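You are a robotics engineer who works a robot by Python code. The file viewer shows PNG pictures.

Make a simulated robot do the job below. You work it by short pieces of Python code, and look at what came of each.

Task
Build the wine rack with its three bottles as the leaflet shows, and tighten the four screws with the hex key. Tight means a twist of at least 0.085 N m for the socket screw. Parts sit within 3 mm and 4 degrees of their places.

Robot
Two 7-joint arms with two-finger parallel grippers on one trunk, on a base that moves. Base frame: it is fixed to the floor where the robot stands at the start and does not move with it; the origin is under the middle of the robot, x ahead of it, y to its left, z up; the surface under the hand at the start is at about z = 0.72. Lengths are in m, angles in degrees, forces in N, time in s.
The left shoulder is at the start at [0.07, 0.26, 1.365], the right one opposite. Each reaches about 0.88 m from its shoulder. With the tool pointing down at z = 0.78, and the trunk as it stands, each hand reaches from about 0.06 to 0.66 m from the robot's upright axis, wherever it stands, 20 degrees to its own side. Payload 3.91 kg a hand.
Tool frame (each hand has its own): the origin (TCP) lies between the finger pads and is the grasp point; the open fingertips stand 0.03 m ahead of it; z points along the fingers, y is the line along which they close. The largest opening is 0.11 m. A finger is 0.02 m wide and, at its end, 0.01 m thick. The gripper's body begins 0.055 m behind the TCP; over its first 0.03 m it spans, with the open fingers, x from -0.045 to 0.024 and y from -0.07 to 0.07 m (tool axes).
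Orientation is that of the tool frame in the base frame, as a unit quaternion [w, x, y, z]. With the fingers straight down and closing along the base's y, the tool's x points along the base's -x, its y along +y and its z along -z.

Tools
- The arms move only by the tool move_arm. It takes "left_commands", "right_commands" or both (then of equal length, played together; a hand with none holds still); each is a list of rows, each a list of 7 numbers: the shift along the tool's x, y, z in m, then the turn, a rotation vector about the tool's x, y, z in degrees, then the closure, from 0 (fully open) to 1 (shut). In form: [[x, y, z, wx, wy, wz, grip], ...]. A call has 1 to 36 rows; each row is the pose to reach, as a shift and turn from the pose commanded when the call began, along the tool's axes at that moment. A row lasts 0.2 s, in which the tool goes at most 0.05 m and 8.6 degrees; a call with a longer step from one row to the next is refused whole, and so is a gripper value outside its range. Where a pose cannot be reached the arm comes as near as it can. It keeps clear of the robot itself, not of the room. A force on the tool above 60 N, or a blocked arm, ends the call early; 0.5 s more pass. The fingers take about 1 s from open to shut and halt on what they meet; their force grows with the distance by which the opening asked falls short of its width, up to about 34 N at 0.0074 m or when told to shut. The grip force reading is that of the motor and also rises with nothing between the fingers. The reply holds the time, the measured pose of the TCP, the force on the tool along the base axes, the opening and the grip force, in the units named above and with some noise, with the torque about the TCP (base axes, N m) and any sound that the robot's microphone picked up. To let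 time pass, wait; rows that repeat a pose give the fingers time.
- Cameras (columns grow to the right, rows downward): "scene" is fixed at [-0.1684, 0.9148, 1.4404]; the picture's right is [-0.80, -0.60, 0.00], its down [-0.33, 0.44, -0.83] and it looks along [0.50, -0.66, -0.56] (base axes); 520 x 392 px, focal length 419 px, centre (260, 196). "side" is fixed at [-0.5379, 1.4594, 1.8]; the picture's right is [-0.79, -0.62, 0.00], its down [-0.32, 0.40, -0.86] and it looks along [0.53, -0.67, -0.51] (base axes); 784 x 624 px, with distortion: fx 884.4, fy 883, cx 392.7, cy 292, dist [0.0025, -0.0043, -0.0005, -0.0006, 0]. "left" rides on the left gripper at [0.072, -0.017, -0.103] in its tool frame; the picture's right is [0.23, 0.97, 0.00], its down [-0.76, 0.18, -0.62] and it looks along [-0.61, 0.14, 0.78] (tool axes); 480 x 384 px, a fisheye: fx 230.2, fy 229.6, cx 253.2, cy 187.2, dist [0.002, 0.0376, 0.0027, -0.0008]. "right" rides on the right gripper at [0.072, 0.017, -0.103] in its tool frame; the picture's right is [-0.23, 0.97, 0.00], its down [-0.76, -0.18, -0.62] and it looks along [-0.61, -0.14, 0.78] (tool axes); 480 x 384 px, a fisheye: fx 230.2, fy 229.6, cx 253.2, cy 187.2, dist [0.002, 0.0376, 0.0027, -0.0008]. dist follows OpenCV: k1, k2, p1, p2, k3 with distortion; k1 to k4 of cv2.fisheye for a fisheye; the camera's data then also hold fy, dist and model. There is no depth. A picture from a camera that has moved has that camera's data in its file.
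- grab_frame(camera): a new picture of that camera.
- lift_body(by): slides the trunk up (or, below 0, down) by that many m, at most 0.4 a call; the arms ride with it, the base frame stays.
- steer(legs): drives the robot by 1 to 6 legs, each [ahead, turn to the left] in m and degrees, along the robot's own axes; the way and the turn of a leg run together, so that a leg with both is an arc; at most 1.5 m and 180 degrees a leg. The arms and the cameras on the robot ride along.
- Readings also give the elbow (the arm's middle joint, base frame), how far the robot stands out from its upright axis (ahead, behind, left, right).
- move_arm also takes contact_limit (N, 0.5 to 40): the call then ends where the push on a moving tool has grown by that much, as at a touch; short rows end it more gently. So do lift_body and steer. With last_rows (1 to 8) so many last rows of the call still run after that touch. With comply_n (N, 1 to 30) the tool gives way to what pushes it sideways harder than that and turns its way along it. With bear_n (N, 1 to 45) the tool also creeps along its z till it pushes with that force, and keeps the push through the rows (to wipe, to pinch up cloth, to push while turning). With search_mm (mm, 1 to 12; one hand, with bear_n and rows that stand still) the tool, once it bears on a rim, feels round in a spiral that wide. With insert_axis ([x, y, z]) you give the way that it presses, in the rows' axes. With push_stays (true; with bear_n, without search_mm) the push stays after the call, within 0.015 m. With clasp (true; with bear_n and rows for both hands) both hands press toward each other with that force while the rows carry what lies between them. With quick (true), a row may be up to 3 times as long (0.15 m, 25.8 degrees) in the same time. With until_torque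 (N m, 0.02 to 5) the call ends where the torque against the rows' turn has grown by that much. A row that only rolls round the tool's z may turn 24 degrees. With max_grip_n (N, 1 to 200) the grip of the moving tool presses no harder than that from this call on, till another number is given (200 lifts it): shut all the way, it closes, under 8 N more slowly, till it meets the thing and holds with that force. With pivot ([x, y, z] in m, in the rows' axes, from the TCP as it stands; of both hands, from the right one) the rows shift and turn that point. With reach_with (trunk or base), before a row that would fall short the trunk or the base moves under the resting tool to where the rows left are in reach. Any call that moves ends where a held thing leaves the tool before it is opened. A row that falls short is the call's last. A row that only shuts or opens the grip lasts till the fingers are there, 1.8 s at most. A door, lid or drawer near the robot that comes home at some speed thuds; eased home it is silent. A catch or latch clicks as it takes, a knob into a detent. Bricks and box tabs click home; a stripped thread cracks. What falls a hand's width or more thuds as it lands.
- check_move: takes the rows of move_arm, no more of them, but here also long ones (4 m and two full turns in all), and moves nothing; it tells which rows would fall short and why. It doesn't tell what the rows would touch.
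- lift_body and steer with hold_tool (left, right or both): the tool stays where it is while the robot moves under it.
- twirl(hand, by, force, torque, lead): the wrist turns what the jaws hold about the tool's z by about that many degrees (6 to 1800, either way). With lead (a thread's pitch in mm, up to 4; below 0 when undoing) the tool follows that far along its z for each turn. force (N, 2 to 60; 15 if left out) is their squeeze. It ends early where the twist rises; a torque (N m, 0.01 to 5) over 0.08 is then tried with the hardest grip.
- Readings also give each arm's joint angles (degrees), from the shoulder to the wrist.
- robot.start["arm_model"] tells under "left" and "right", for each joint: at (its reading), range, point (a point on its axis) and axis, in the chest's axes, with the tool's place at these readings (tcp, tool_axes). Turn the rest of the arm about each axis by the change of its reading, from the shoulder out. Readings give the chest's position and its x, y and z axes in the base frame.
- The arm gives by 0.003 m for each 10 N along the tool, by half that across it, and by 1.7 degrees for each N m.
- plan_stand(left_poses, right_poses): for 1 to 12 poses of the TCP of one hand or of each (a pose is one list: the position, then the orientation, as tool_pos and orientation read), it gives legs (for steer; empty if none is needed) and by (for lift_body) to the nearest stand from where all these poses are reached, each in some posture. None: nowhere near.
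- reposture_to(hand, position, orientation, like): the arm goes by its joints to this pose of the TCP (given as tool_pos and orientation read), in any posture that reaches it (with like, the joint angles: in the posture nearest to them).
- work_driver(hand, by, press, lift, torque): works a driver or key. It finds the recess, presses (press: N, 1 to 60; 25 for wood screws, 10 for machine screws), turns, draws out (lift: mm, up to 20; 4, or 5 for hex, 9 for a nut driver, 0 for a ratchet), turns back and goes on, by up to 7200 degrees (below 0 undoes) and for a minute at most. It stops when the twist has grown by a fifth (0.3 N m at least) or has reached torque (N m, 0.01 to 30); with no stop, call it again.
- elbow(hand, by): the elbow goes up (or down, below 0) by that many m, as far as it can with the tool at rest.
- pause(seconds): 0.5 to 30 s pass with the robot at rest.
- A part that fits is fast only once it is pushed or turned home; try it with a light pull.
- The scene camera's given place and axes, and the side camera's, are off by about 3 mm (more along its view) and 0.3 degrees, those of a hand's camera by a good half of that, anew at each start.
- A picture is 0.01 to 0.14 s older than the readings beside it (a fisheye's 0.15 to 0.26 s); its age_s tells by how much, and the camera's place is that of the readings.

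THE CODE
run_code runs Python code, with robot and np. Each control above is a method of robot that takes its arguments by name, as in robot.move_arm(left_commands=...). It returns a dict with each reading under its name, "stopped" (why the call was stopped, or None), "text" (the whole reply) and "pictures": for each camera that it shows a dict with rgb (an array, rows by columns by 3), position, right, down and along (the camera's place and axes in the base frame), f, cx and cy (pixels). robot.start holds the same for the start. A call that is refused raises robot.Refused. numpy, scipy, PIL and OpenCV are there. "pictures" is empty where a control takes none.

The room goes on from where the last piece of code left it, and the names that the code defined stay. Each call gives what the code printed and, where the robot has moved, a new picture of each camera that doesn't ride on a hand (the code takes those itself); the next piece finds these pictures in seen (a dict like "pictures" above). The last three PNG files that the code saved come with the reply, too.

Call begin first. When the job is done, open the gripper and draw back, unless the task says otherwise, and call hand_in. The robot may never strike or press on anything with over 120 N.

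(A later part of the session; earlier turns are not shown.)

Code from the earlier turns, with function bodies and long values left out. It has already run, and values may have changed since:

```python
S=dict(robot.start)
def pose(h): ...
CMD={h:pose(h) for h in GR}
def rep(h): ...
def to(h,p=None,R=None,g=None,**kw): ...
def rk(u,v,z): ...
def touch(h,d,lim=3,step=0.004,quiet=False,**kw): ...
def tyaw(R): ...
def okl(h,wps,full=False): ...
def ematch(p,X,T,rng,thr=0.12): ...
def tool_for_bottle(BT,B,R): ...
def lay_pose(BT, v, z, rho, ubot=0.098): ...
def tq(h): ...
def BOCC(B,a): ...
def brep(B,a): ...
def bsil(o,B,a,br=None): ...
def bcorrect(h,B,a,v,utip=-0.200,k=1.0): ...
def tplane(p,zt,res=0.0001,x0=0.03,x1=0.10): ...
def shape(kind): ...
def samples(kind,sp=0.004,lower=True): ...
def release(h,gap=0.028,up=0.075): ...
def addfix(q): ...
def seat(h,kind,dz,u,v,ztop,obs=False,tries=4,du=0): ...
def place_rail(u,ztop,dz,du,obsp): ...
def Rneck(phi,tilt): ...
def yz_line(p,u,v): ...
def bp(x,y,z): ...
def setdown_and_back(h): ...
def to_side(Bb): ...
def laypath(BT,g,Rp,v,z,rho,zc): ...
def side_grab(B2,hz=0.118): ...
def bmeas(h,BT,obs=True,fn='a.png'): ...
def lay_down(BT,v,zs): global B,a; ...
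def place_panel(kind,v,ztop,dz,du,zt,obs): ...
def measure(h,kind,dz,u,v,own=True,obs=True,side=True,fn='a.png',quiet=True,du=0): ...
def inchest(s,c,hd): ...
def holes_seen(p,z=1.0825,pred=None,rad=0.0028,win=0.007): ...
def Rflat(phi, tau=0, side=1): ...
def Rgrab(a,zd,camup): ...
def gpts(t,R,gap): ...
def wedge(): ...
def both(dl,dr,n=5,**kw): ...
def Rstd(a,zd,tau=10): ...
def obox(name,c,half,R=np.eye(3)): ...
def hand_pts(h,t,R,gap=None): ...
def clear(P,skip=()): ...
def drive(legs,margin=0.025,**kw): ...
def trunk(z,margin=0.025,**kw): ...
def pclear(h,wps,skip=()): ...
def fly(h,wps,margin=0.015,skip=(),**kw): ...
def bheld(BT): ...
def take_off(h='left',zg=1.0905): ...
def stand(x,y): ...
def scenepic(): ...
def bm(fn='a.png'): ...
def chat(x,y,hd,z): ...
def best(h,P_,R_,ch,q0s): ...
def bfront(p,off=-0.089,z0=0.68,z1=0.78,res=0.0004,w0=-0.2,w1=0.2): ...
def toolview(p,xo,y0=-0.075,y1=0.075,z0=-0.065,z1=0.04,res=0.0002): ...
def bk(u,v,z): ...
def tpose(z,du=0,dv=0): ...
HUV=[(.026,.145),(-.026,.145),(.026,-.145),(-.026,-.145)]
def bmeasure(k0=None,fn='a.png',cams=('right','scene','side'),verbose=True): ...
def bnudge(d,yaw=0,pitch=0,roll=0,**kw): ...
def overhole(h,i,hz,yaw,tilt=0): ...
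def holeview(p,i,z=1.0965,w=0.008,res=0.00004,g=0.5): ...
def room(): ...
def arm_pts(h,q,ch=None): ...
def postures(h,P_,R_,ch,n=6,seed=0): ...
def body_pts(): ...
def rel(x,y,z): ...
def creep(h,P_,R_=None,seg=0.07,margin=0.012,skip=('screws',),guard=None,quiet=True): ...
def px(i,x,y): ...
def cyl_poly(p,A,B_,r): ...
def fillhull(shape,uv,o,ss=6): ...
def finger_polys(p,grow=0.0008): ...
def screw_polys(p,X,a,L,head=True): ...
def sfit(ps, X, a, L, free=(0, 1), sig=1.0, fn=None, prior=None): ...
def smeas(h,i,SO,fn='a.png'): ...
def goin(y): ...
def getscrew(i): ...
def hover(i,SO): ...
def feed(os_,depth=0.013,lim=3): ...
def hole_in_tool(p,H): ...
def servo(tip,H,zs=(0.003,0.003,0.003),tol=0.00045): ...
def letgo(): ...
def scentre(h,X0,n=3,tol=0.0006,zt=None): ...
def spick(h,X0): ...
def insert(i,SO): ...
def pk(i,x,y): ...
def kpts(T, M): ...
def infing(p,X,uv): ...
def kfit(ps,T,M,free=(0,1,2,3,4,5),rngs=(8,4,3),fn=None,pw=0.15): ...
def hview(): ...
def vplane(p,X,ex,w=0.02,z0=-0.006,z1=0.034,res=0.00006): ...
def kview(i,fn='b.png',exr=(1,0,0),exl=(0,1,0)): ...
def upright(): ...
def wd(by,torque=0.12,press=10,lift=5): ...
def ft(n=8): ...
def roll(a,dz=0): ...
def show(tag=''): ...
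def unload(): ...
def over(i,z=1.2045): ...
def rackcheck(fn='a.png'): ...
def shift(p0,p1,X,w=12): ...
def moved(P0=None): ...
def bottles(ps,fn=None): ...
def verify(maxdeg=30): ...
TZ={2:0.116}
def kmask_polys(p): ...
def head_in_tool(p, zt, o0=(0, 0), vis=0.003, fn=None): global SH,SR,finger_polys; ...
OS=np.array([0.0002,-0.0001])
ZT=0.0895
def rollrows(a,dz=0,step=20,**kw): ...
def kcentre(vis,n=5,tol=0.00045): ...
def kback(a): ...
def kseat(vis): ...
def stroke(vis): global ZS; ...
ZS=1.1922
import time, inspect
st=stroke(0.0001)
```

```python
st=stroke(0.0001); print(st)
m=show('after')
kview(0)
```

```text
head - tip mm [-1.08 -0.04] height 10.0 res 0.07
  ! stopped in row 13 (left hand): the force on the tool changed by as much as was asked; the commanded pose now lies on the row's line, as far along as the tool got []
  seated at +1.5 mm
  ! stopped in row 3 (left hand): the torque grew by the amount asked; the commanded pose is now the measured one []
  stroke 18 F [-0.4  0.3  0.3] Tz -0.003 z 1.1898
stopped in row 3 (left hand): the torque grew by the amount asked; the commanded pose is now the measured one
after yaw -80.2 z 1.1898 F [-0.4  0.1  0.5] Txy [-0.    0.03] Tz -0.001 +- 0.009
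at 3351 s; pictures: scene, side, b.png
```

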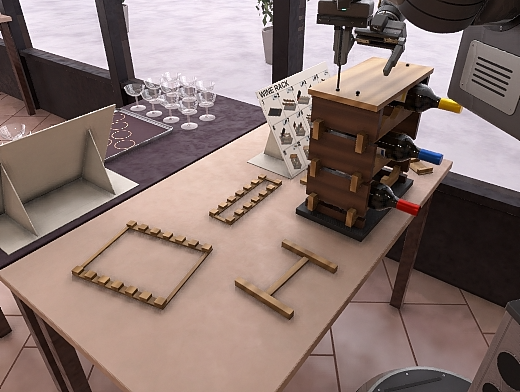

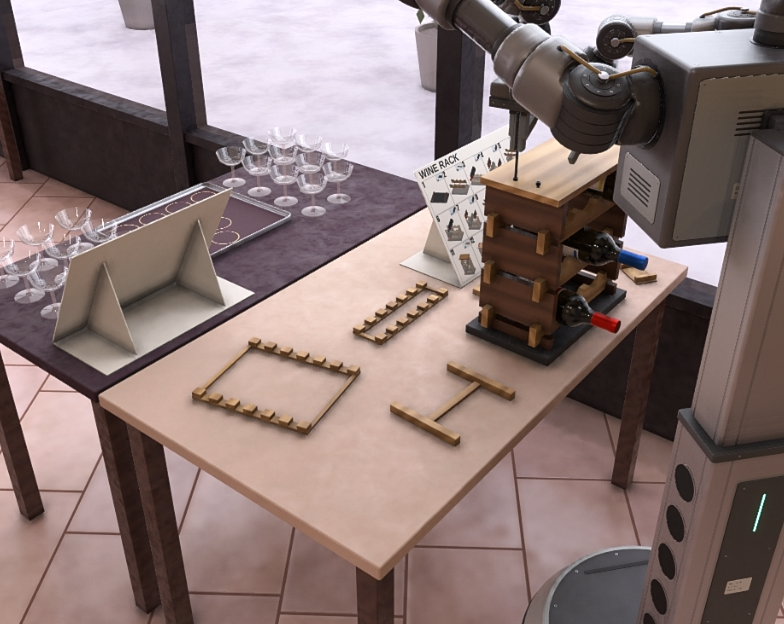

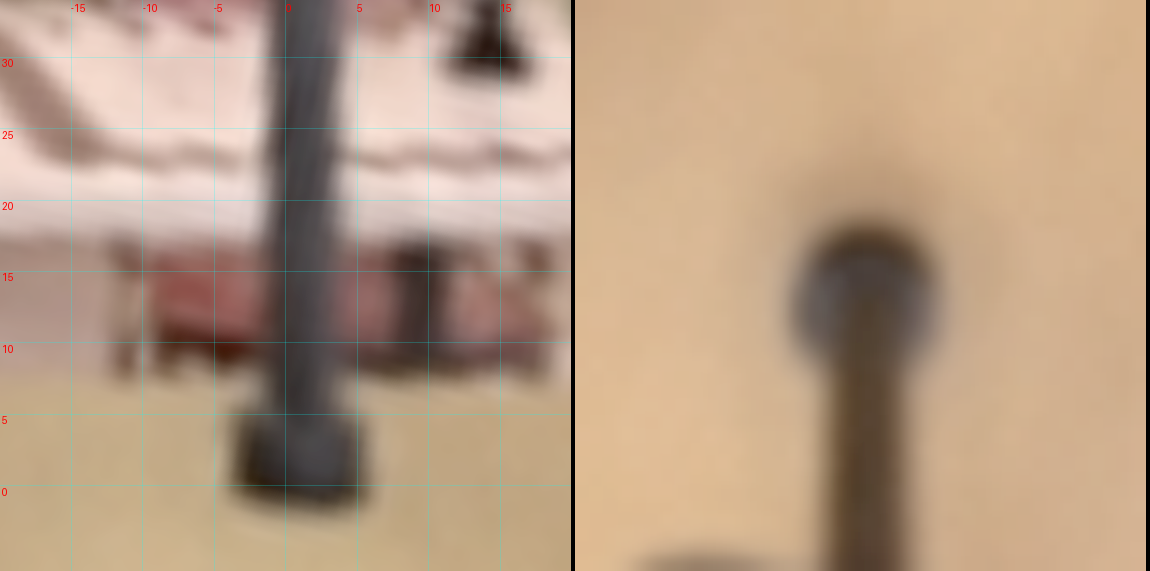

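```python
v=verify(24); print(v)
```

```text
pressed yaw -80.2 z 1.1898 F [-0.2 -0.1  0.7] Txy [-0.01  0.03] Tz 0.013 +- 0.006
+2.0 yaw -82.0 z 1.1897 F [ 0.1 -0.1  2.5] Txy [-0.01 -0.02] Tz 0.021 +- 0.007
+4.0 yaw -84.2 z 1.1898 F [-0.4  0.1  0.7] Txy [ 0.01 -0.  ] Tz 0.066 +- 0.006
+5.0 yaw -85.2 z 1.1897 F [-0.  -0.1  2.9] Txy [ 0.01 -0.01] Tz 0.081 +- 0.005
+5.5 yaw -85.5 z 1.1897 F [-0.1 -0.3  3. ] Txy [ 0.01 -0.01] Tz 0.080 +- 0.003
+6.1 yaw -86.3 z 1.1897 F [0.3 0.3 3.5] Txy [ 0.03 -0.05] Tz 0.061 +- 0.004
+7.1 yaw -87.4 z 1.1897 F [-1.  -0.9  2.7] Txy [-0.02  0.06] Tz 0.090 +- 0.007
+7.6 yaw -87.7 z 1.1897 F [-0.4 -0.2  3.1] Txy [-0.01  0.02] Tz 0.079 +- 0.008
+8.2 yaw -88.4 z 1.1897 F [-0.2  0.2  3.2] Txy [0.01 0.01] Tz 0.083 +- 0.009
+8.8 yaw -88.7 z 1.1897 F [-0.2 -0.2  2.9] Txy [0.01 0.02] Tz 0.076 +- 0.004
+9.3 yaw -89.4 z 1.1897 F [-0.4 -0.5  3.1] Txy [0.01 0.02] Tz 0.090 +- 0.009
+9.9 yaw -89.8 z 1.1897 F [-0.2 -0.8  3.1] Txy [-0.    0.02] Tz 0.087 +- 0.007
+10.4 yaw -90.5 z 1.1897 F [-0.5  0.1  3.1] Txy [0. 0.] Tz 0.083 +- 0.007
+11.0 yaw -91.3 z 1.1898 F [0.4 0.7 1.1] Txy [ 0.04 -0.04] Tz 0.078 +- 0.007
+11.5 yaw -91.6 z 1.1897 F [-0.7 -0.2  2.7] Txy [-0.02  0.03] Tz 0.089 +- 0.007
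+12.1 yaw -92.3 z 1.1897 F [-0.1  0.2  3. ] Txy [ 0.03 -0.01] Tz 0.089 +- 0.005
+12.6 yaw -92.6 z 1.1901 F [-0.8  0.6  3.6] Txy [0.09 0.06] Tz 0.091 +- 0.004
+13.2 yaw -93.3 z 1.1897 F [-0.1  0.3  3.2] Txy [0.03 0.01] Tz 0.101 +- 0.007
+13.7 yaw -93.6 z 1.1897 F [-0.1 -0.6  2.9] Txy [-0.01 -0.02] Tz 0.084 +- 0.010
+14.3 yaw -94.5 z 1.1897 F [-0.2  0.   3. ] Txy [ 0.01 -0.01] Tz 0.085 +- 0.007
+14.8 yaw -94.6 z 1.1897 F [-0.1  0.2  3.3] Txy [-0.01 -0.01] Tz 0.091 +- 0.007
+15.4 yaw -95.4 z 1.1898 F [-1.4 -1.1  2.9] Txy [-0.08  0.1 ] Tz 0.094 +- 0.012
+15.9 yaw -96.2 z 1.1893 F [0.3 0.1 3.6] Txy [ 0.03 -0.01] Tz 0.107 +- 0.011
   long mean Tz 0.093 +- 0.004
+16.5 yaw -96.5 z 1.1893 F [-0.5  0.5  3.6] Txy [0.04 0.06] Tz 0.096 +- 0.007
+17.0 yaw -97.1 z 1.1893 F [-0.1  0.1  3.4] Txy [-0.02  0.  ] Tz 0.114 +- 0.004
   long mean Tz 0.098 +- 0.005
+17.6 yaw -97.7 z 1.1893 F [-0.5 -0.1  2.9] Txy [0.01 0.01] Tz 0.105 +- 0.004
+18.1 yaw -98.1 z 1.1893 F [-0. -0.  3.] Txy [0.   0.01] Tz 0.107 +- 0.007
   long mean Tz 0.096 +- 0.006
+18.7 yaw -98.6 z 1.1893 F [-0.4  0.2  3.4] Txy [-0.    0.02] Tz 0.104 +- 0.005
+19.2 yaw -99.3 z 1.1888 F [-0.9 -0.7  2.8] Txy [-0.06  0.07] Tz 0.104 +- 0.008
+19.8 yaw -100.0 z 1.1888 F [-1.  -0.6  3.2] Txy [-0.04  0.06] Tz 0.099 +- 0.005
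+20.3 yaw -100.4 z 1.1888 F [-0.8  0.1  3.2] Txy [-0.01  0.03] Tz 0.106 +- 0.002
   long mean Tz 0.105 +- 0.004
0.10500000000000002
at 3530 s; pictures: scene, side
```

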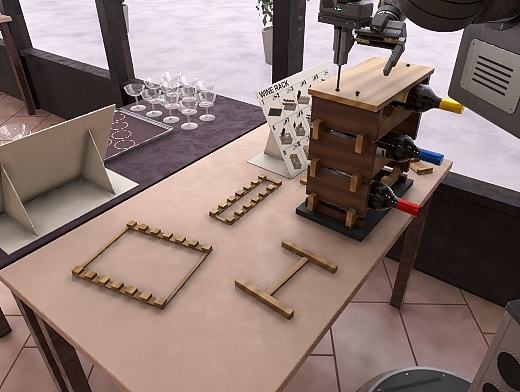

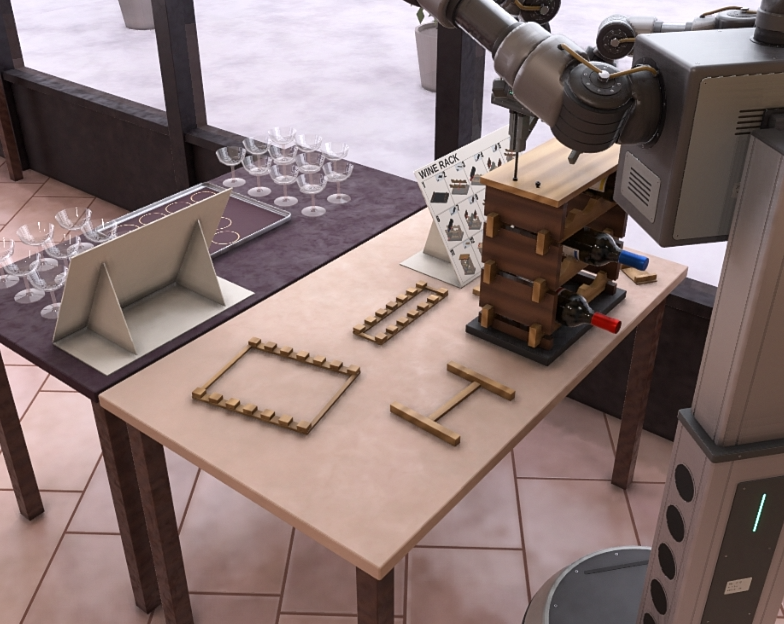

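```python
for i in range(5):
    roll(2.0); m,e=ft(10); print('yaw %.1f'%tyaw(pose('left')[1]),m.round(3),round(e,3))
    if m[5]>0.122: break
m,e=ft(14); print(m.round(3),e)
```

```text
yaw -102.4 [-1.26   1.05   3.53   0.06   0.084  0.09 ] 0.005
yaw -104.4 [-1.12   0.63   3.6    0.06   0.074  0.114] 0.006
yaw -106.6 [-1.34   0.73   3.48   0.067  0.081  0.114] 0.006
yaw -108.5 [-0.48   0.38   3.26   0.024  0.02   0.11 ] 0.005
yaw -110.5 [-0.36   0.1    3.46   0.026  0.005  0.108] 0.005
[-0.357  0.2    3.164  0.001  0.031  0.101] 0.005136617530062538
at 3567 s; pictures: scene, side
```

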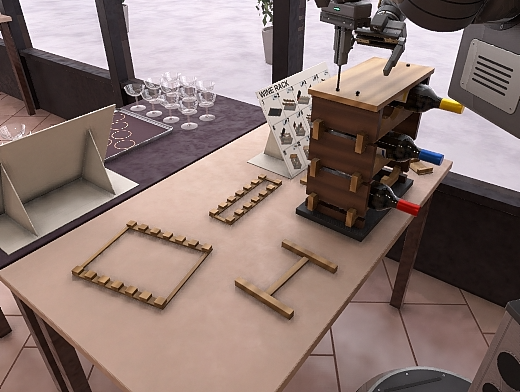

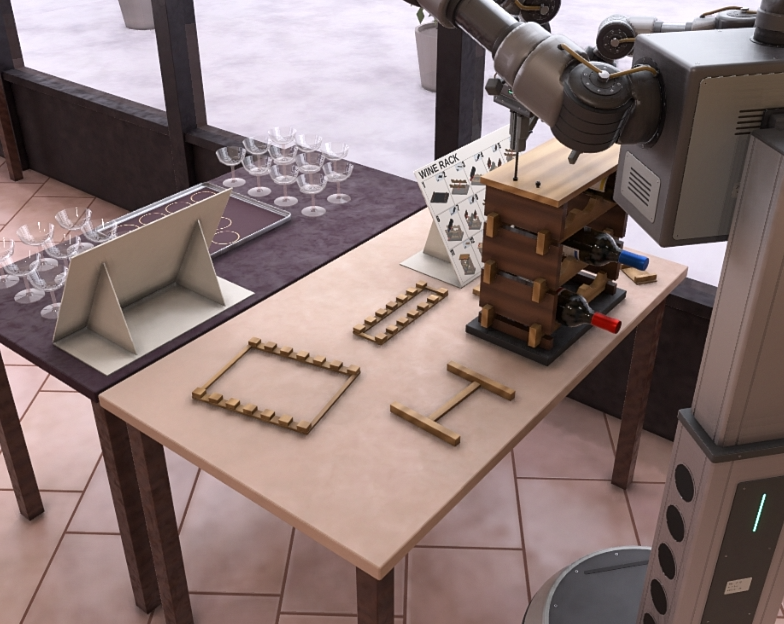

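```python
for i in range(6):
    roll(3.0); m,e=ft(10); print('yaw %.1f'%tyaw(pose('left')[1]),m.round(3),round(e,3),S['left_gripper_opening'] if 'left_gripper_opening' in S else '')
    if m[5]>0.124: break
m,e=ft(14); print(m.round(3),e); rep('left'); kview(0)
```

```text
yaw -113.4 [-0.04  -0.06   3.1    0.007  0.011  0.127] 0.007 
[-0.214 -0.093  3.121 -0.001  0.019  0.13 ] 0.0050507627227610544
l [0.2704 0.0407 1.1892] rpy [  -0.09   -0.35 -113.41] F [-0.9, -0.6, 3.1] T [0.0, 0.02, 0.16] gap 0.0046 gf 33.8 q [117, 32, -114, 121, -70, 15, 103]
at 3581 s; pictures: scene, side, b.png
```

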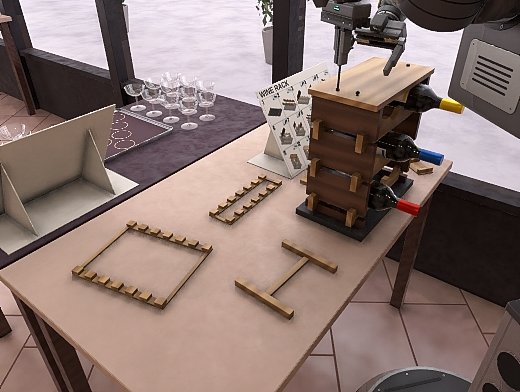

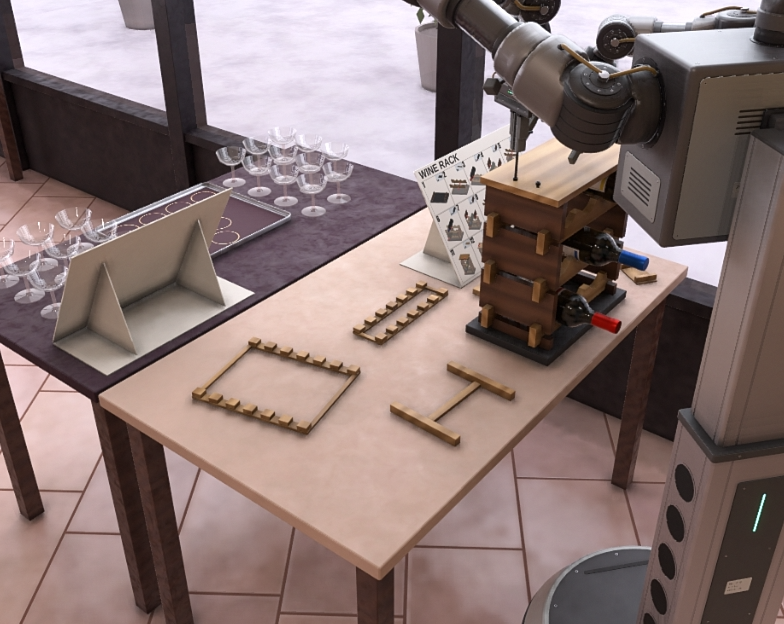

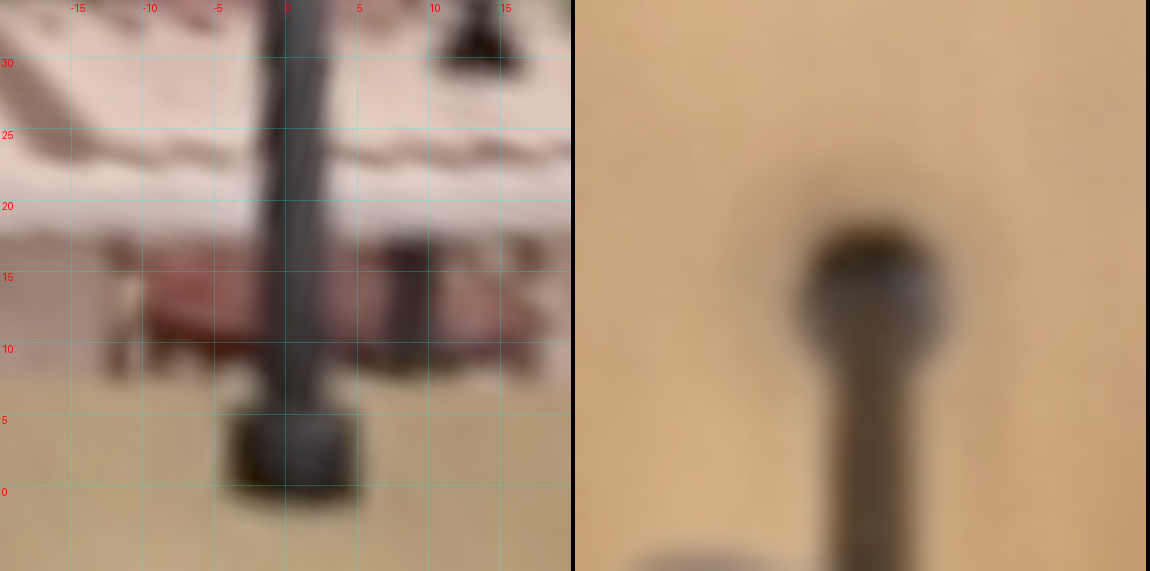

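```python
TZ[0]=0.13
print(unload()); rep('left')
m,e=ft(10); print('free zero',m.round(3),e)
rep('right'); print(HUV, rk(*HUV[1],1.0965))
```

```text
l [0.272  0.0413 1.2026] rpy [  -0.23   -0.12 -107.82] F [0.5, -0.5, -1.2] T [0.03, 0.0, -0.03] gap 0.0045 gf 34.1 q [118, 33, -113, 120, -72, 17, 108] 
None
l [0.272  0.0413 1.2026] rpy [  -0.23   -0.12 -107.82] F [0.5, -0.5, -1.2] T [0.03, 0.0, -0.03] gap 0.0045 gf 34.1 q [118, 33, -113, 120, -72, 17, 108] 
free zero [ 0.21  -0.04  -0.14   0.001  0.    -0.005] 0.006363961030678927
r [ 0.2429 -0.0396  1.1583] rpy [ -0.06 -54.25  89.94] F [-0.2, -0.7, -0.1] T [-0.02, -0.01, -0.01] gap 0.1101 gf 0.0 q [87, -4, -93, 60, -57, 47, 36] 
[(0.026, 0.145), (-0.026, 0.145), (0.026, -0.145), (-0.026, -0.145)] [0.2176 0.0415 1.0965]
at 3590 s; pictures: scene, side
```

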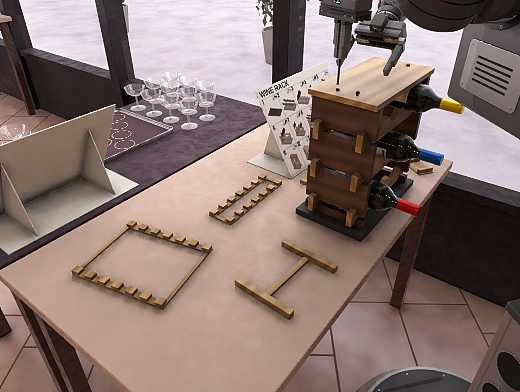

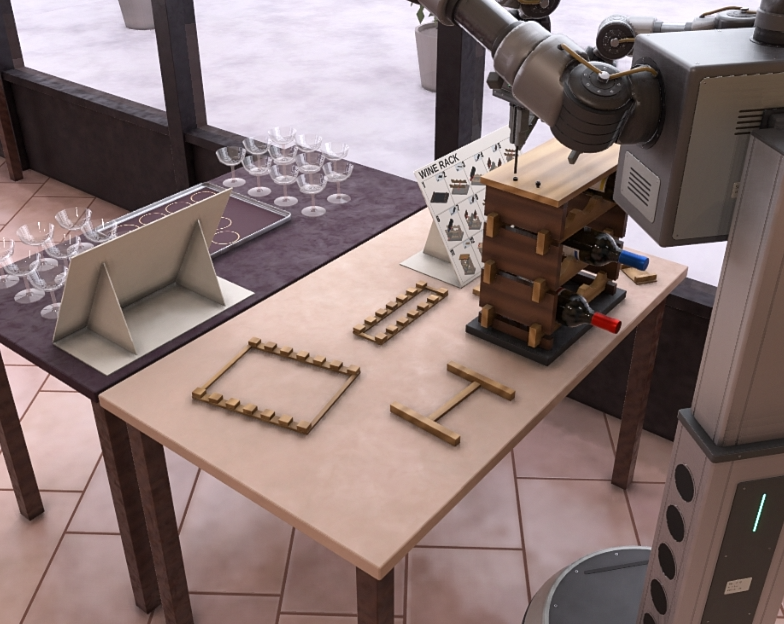

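```python
over(1); rep('left'); pr,pl=kview(1)
print(ZT,OS)
```

```text
l [0.2198 0.0416 1.2069] rpy [  -0.11   -0.11 -179.77] F [0.3, -0.1, 0.1] T [0.0, 0.03, 0.04] gap 0.0045 gf 33.4 q [121, 28, -112, 129, -68, 17, 49] 
l [0.2198 0.0416 1.2069] rpy [  -0.11   -0.11 -179.77] F [0.3, -0.1, 0.1] T [0.0, 0.03, 0.04] gap 0.0045 gf 33.4 q [121, 28, -112, 129, -68, 17, 49] 
0.0895 [ 0.0002 -0.0001]
at 3596 s; pictures: scene, side, b.png
```

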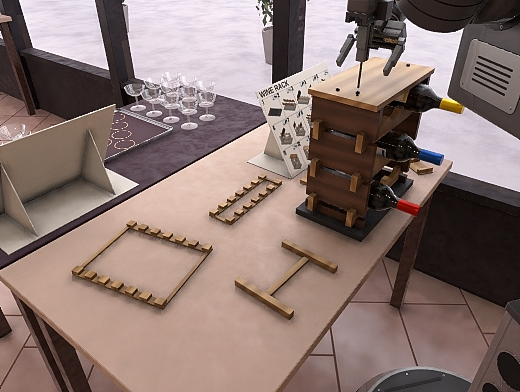

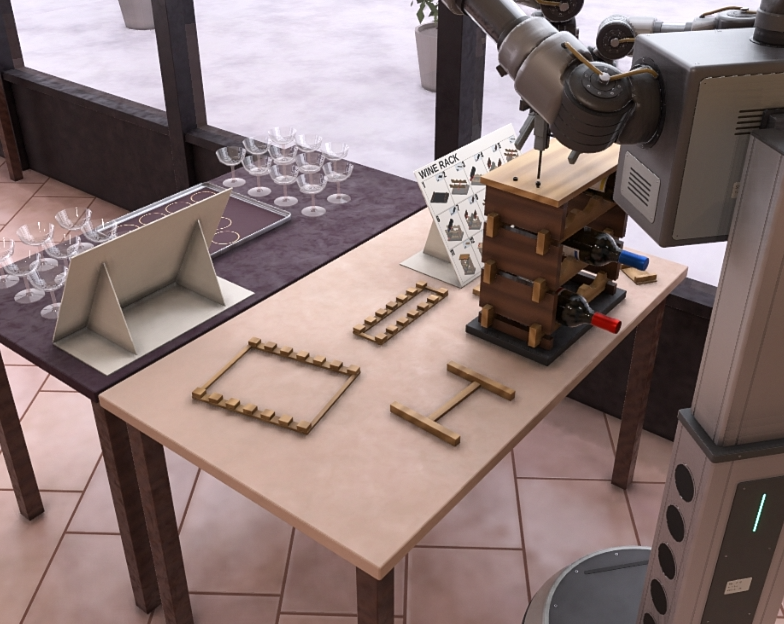

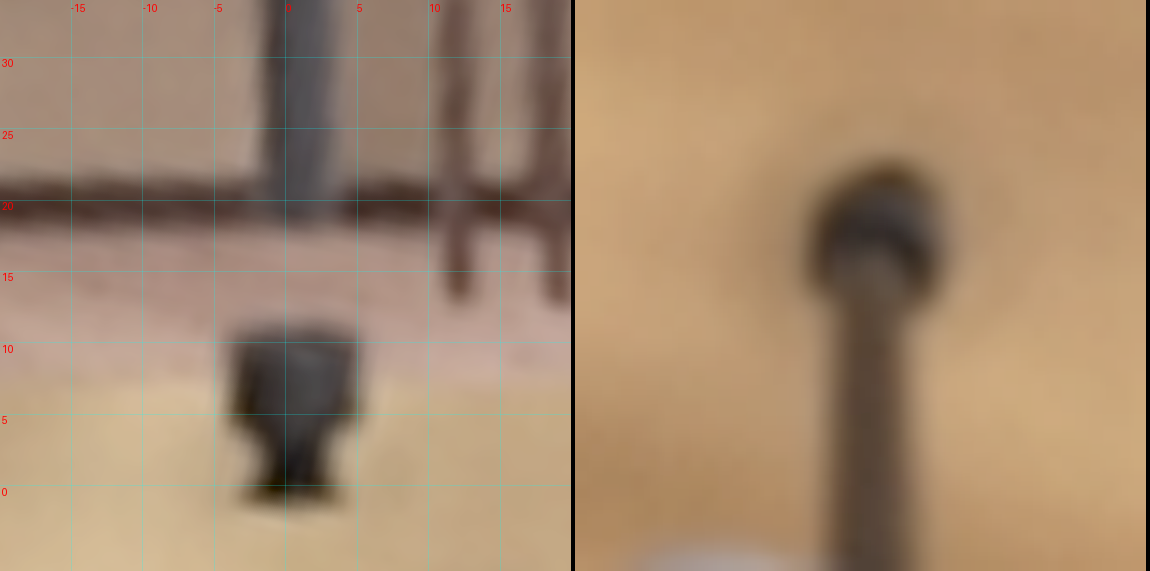

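```python
ZS=1.1945
to('left',CMD['left'][0]+[0,0,-0.003],free=False,quiet=True)
d=kcentre(0.0048,n=3,tol=0.0007); rep('left'); kview(1)
```

```text
head - tip mm [-0.26 -0.  ] height 7.9 res 0.10
l [0.2181 0.0396 1.2024] rpy [  -0.11    0.   -179.77] F [0.3, -0.7, -0.7] T [-0.03, -0.04, -0.05] gap 0.0045 gf 34.3 q [120, 28, -112, 129, -68, 16, 49]
at 3600 s; pictures: scene, side, b.png
```

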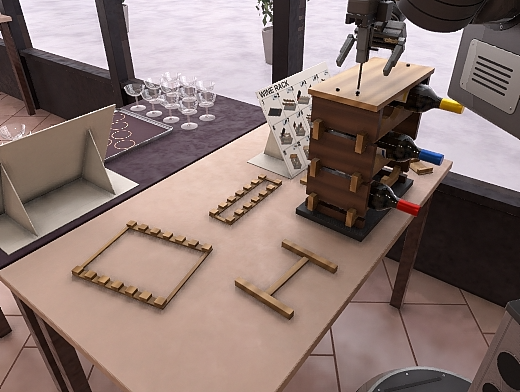

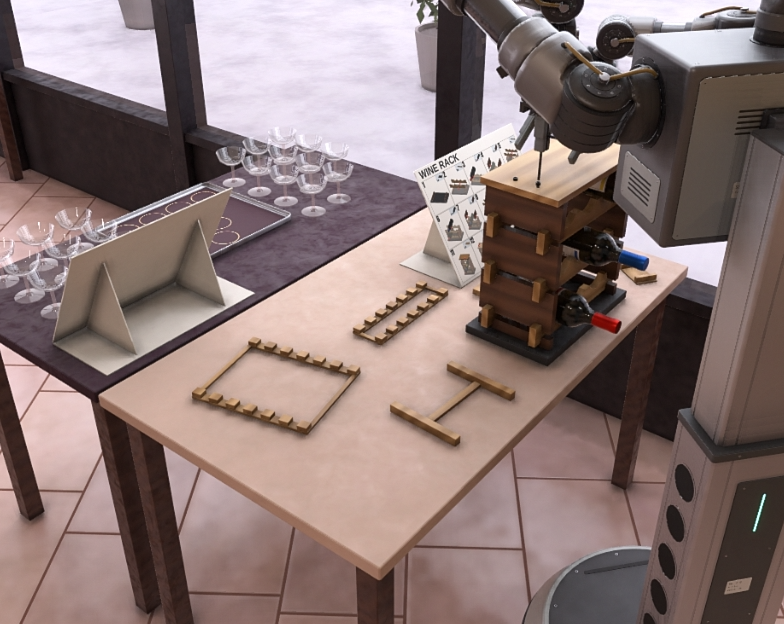

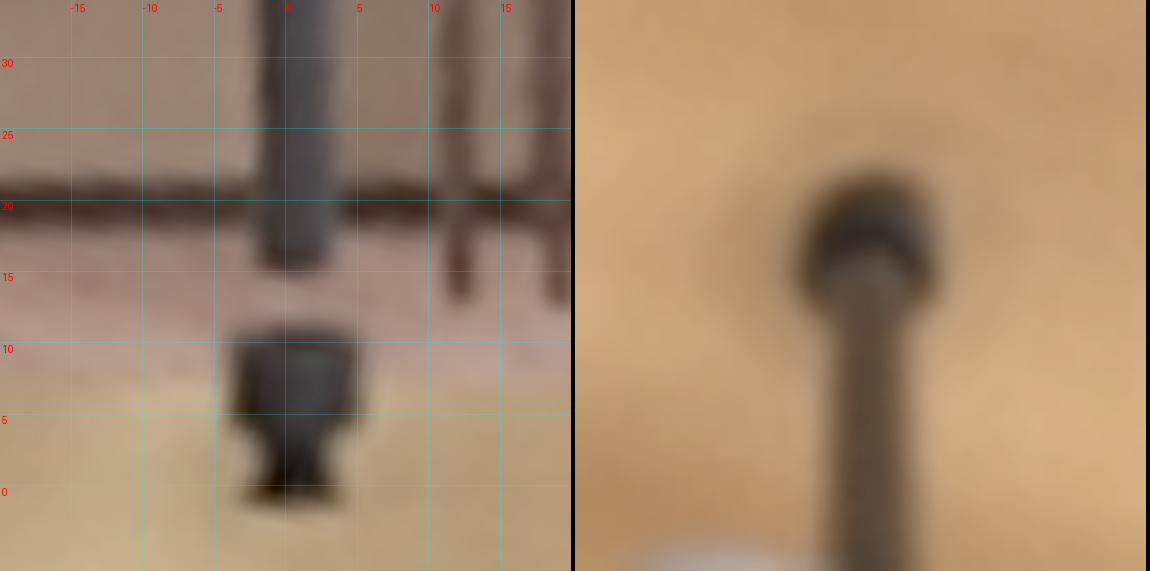

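```python
touch('left',[0,0,-0.011],lim=3,step=0.001,comply_n=1); rep('left'); m=show(); kview(1)
```

```text
! stopped in row 11 (left hand): the force on the tool changed by as much as was asked; the commanded pose now lies on the row's line, as far along as the tool got []
touch [0.2189 0.0409 1.1954] [-0.6, -0.2, 0.8] -> l [0.2188 0.041  1.1954] rpy [  -0.11   -0.11 -179.77] F [-0.8, 0.7, 0.6] T [0.04, 0.08, -0.03] gap 0.0045 gf 34.0 q [119, 28, -113, 129, -68, 15, 49] 
l [0.2188 0.041  1.1954] rpy [  -0.11   -0.11 -179.77] F [-0.8, 0.7, 0.6] T [0.04, 0.08, -0.03] gap 0.0045 gf 34.0 q [119, 28, -113, 129, -68, 15, 49] 
 yaw -179.8 z 1.1954 F [-0.3  0.1  0.5] Txy [-0.01  0.03] Tz -0.000 +- 0.004
at 3608 s; pictures: scene, side, b.png
```

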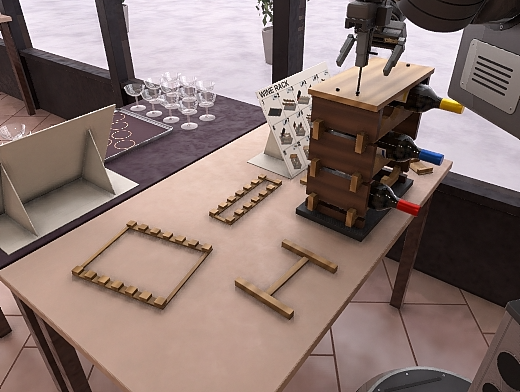

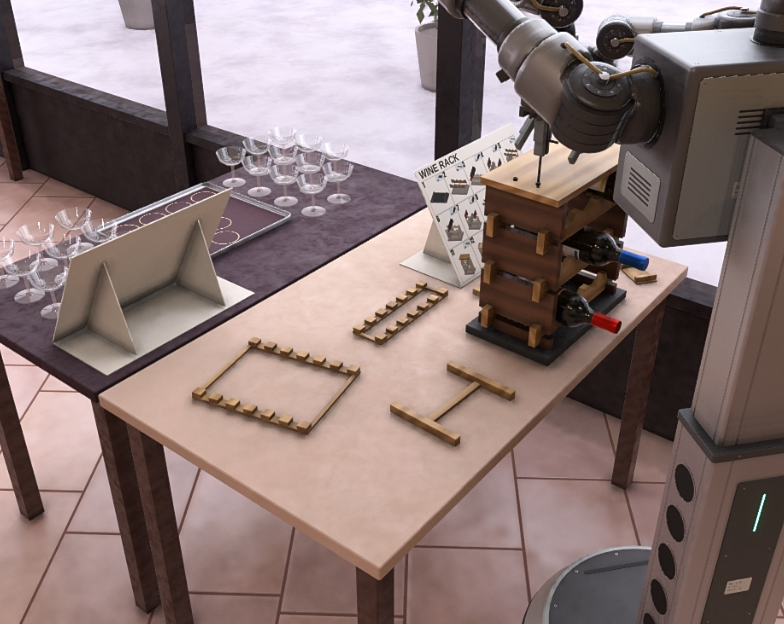

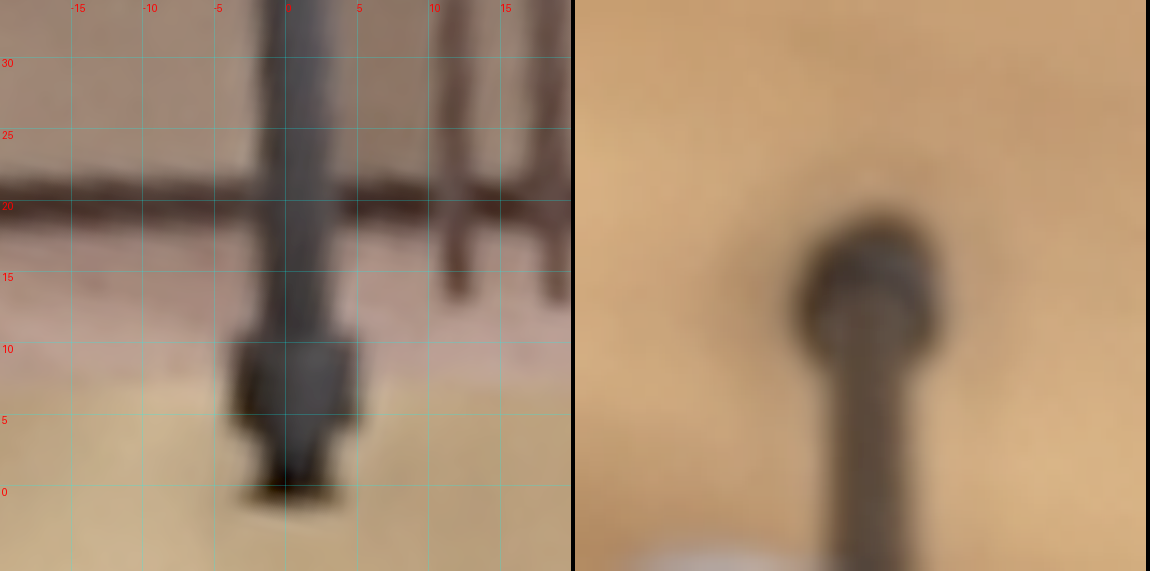

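```python
y0=tyaw(pose('left')[1])
st=rollrows(205,step=8.4,bear_n=5,until_torque=0.07); print(st,(y0-tyaw(pose('left')[1]))%360); rep('left'); m=show(); kview(1)
```

```text
None 205.18746520141897
l [0.2189 0.0415 1.1929] rpy [  0.02  -0.11 -24.96] F [0.1, 0.4, 4.1] T [0.0, 0.02, 0.05] gap 0.0045 gf 33.9 q [116, 29, -109, 129, -72, 14, -156] 
 yaw -25.0 z 1.1928 F [0.4 0.1 3.4] Txy [ 0. -0.] Tz 0.010 +- 0.007
at 3620 s; pictures: scene, side, b.png
```

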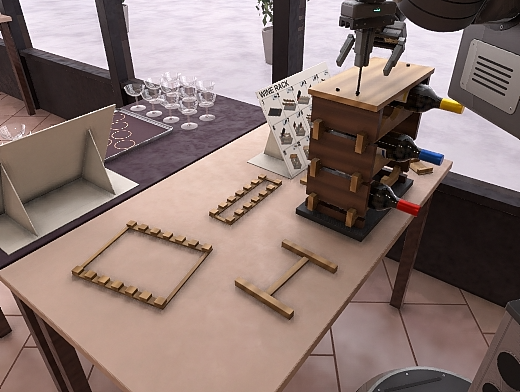

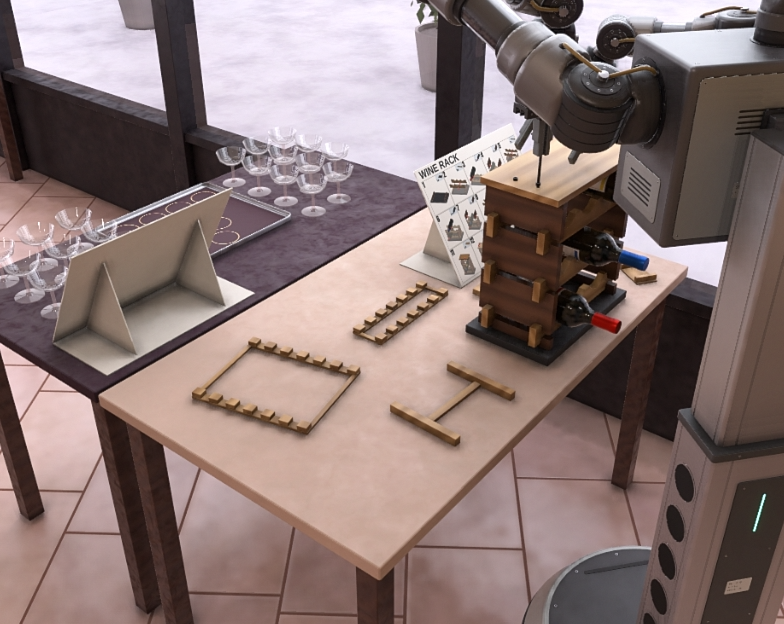

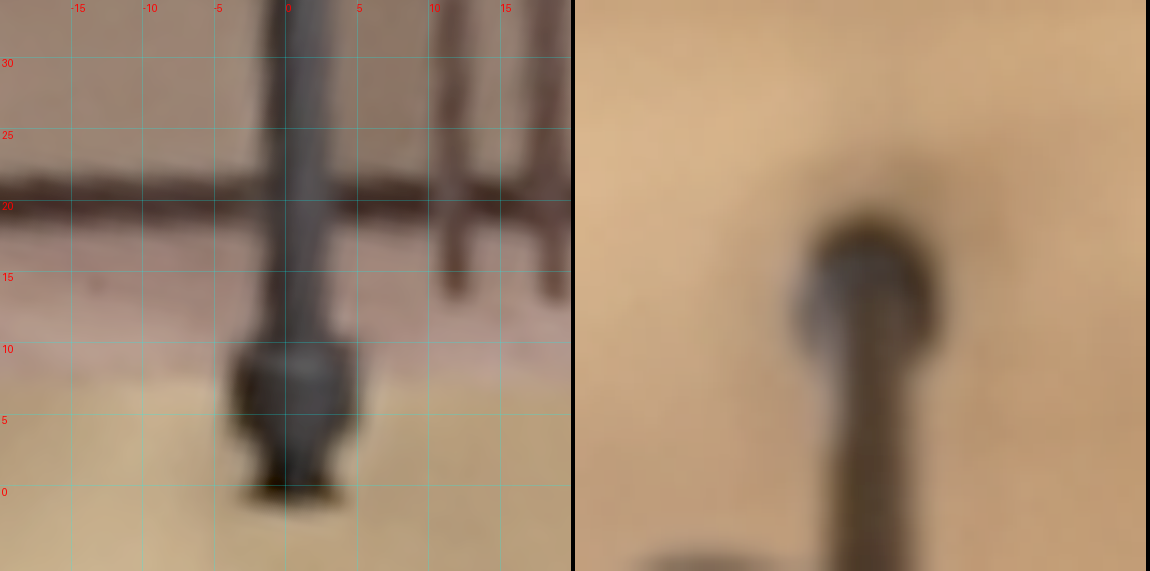

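```python
ZS=1.1932
for vis in (0.004,0.003):
    st=stroke(vis); print(st)
    if st: break
kview(1)
```

```text
head - tip mm [-0.38 -0.64] height 7.4 res 0.12
  ! stopped in row 9 (left hand): the force on the tool changed by as much as was asked; the commanded pose now lies on the row's line, as far along as the tool got []
  seated at +1.0 mm
  stroke 300 F [-0.2  0.4  0.3] Tz 0.015 z 1.1931
None
   head - tip mm [-0.19  0.01] height 9.0 res 0.10
  ! stopped in row 9 (left hand): the force on the tool changed by as much as was asked; the commanded pose now lies on the row's line, as far along as the tool got []
  seated at +0.5 mm
  stroke 300 F [-0.8 -0.   0.4] Tz 0.022 z 1.1922
None
at 3667 s; pictures: scene, side, b.png
```

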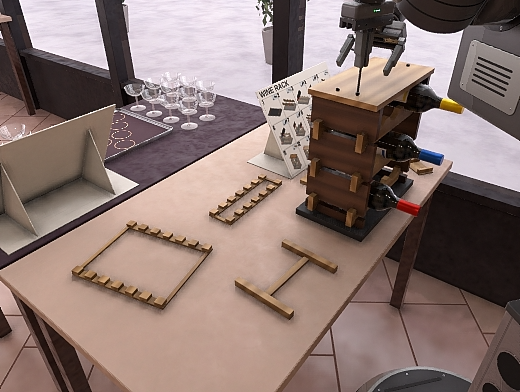

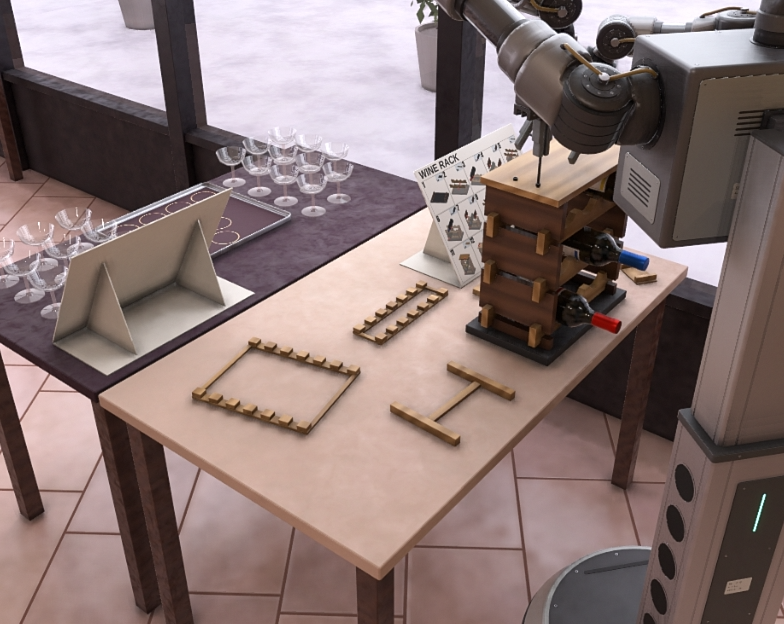

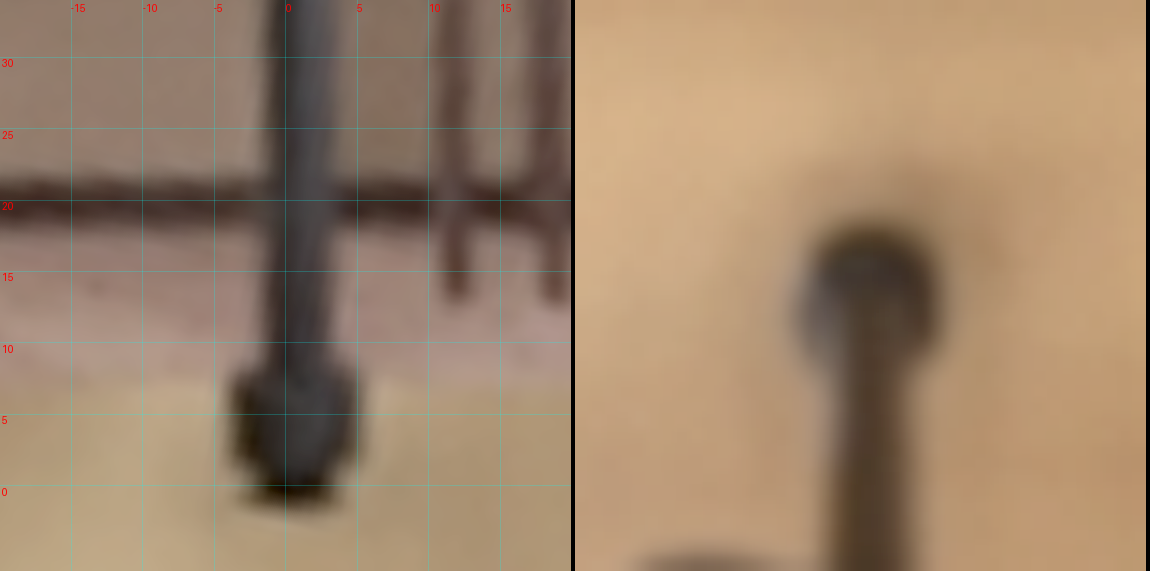

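```python
for vis in (0.002,0.0012,0.0005):
    st=stroke(vis); print(st)
    if st: break
kview(1)
```

```text
head - tip mm [-0.32  0.82] height 9.1 res 0.11
  ! stopped in row 13 (left hand): the force on the tool changed by as much as was asked; the commanded pose now lies on the row's line, as far along as the tool got []
  seated at +1.0 mm
  stroke 300 F [1.  0.7 2.9] Tz 0.030 z 1.1916
None
   head - tip mm [-0.13 -0.69] height 9.0 res 0.10
  ! stopped in row 12 (left hand): the force on the tool changed by as much as was asked; the commanded pose now lies on the row's line, as far along as the tool got []
  seated at +0.8 mm
  stroke 300 F [0.8 1.2 0.2] Tz -0.013 z 1.1903
None
   head - tip mm [-0.78 -0.37] height 8.9 res 0.11
  ! stopped in row 11 (left hand): the force on the tool changed by as much as was asked; the commanded pose now lies on the row's line, as far along as the tool got []
  seated at +0.9 mm
  stroke 300 F [-1.3  0.8  0.2] Tz 0.005 z 1.1895
None
at 3740 s; pictures: scene, side, b.png
```

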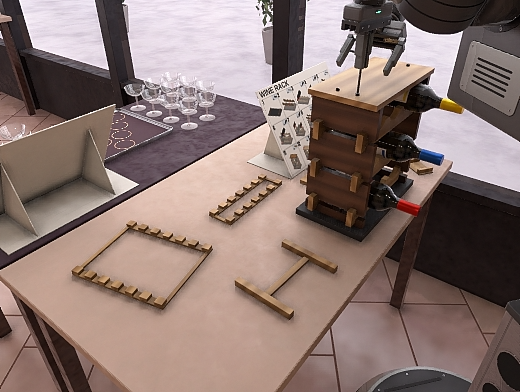

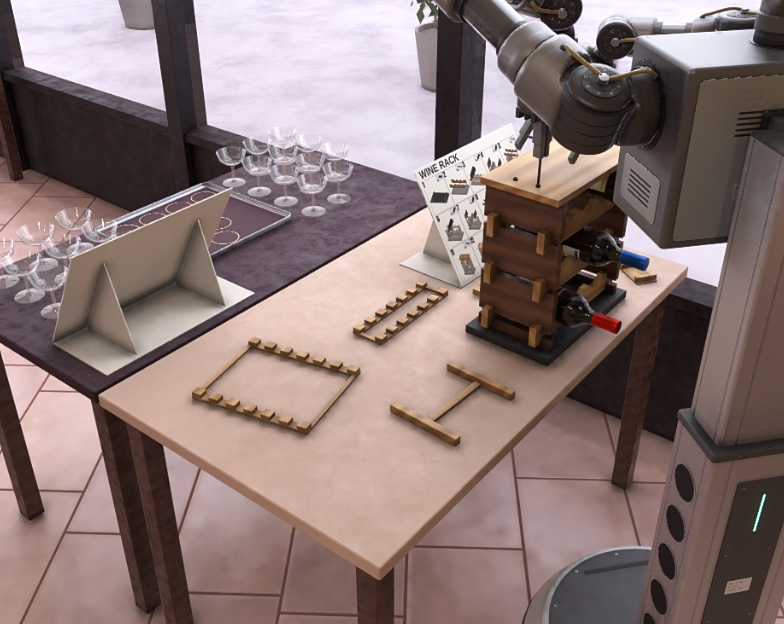

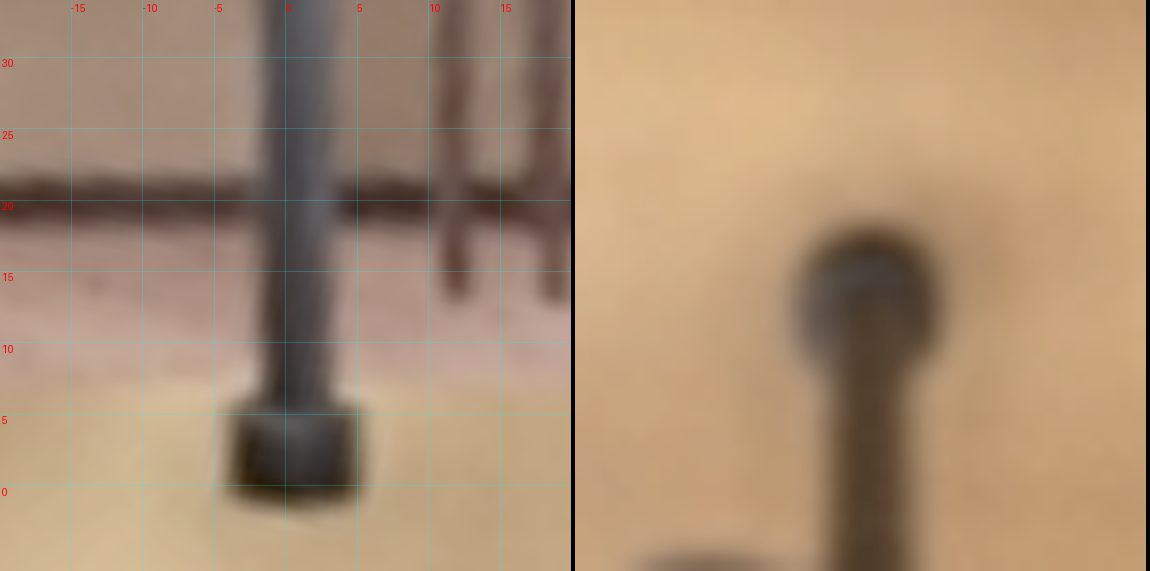

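```python
for vis in (0.0002,0.0001):
    st=stroke(vis); print(st)
    if st: break
m=show(); kview(1)
```

```text
head - tip mm [-0.84  0.34] height 7.9 res 0.10
  ! stopped in row 11 (left hand): the force on the tool changed by as much as was asked; the commanded pose now lies on the row's line, as far along as the tool got []
  seated at +1.3 mm
  ! stopped in row 14 (left hand): the torque grew by the amount asked; the commanded pose is now the measured one []
  stroke 105 F [-0.6  0.2  0.7] Tz 0.000 z 1.1893
stopped in row 14 (left hand): the torque grew by the amount asked; the commanded pose is now the measured one
 yaw 127.5 z 1.1893 F [-0.2  0.1  0.3] Txy [0.02 0.01] Tz 0.010 +- 0.007
at 3764 s; pictures: scene, side, b.png
```

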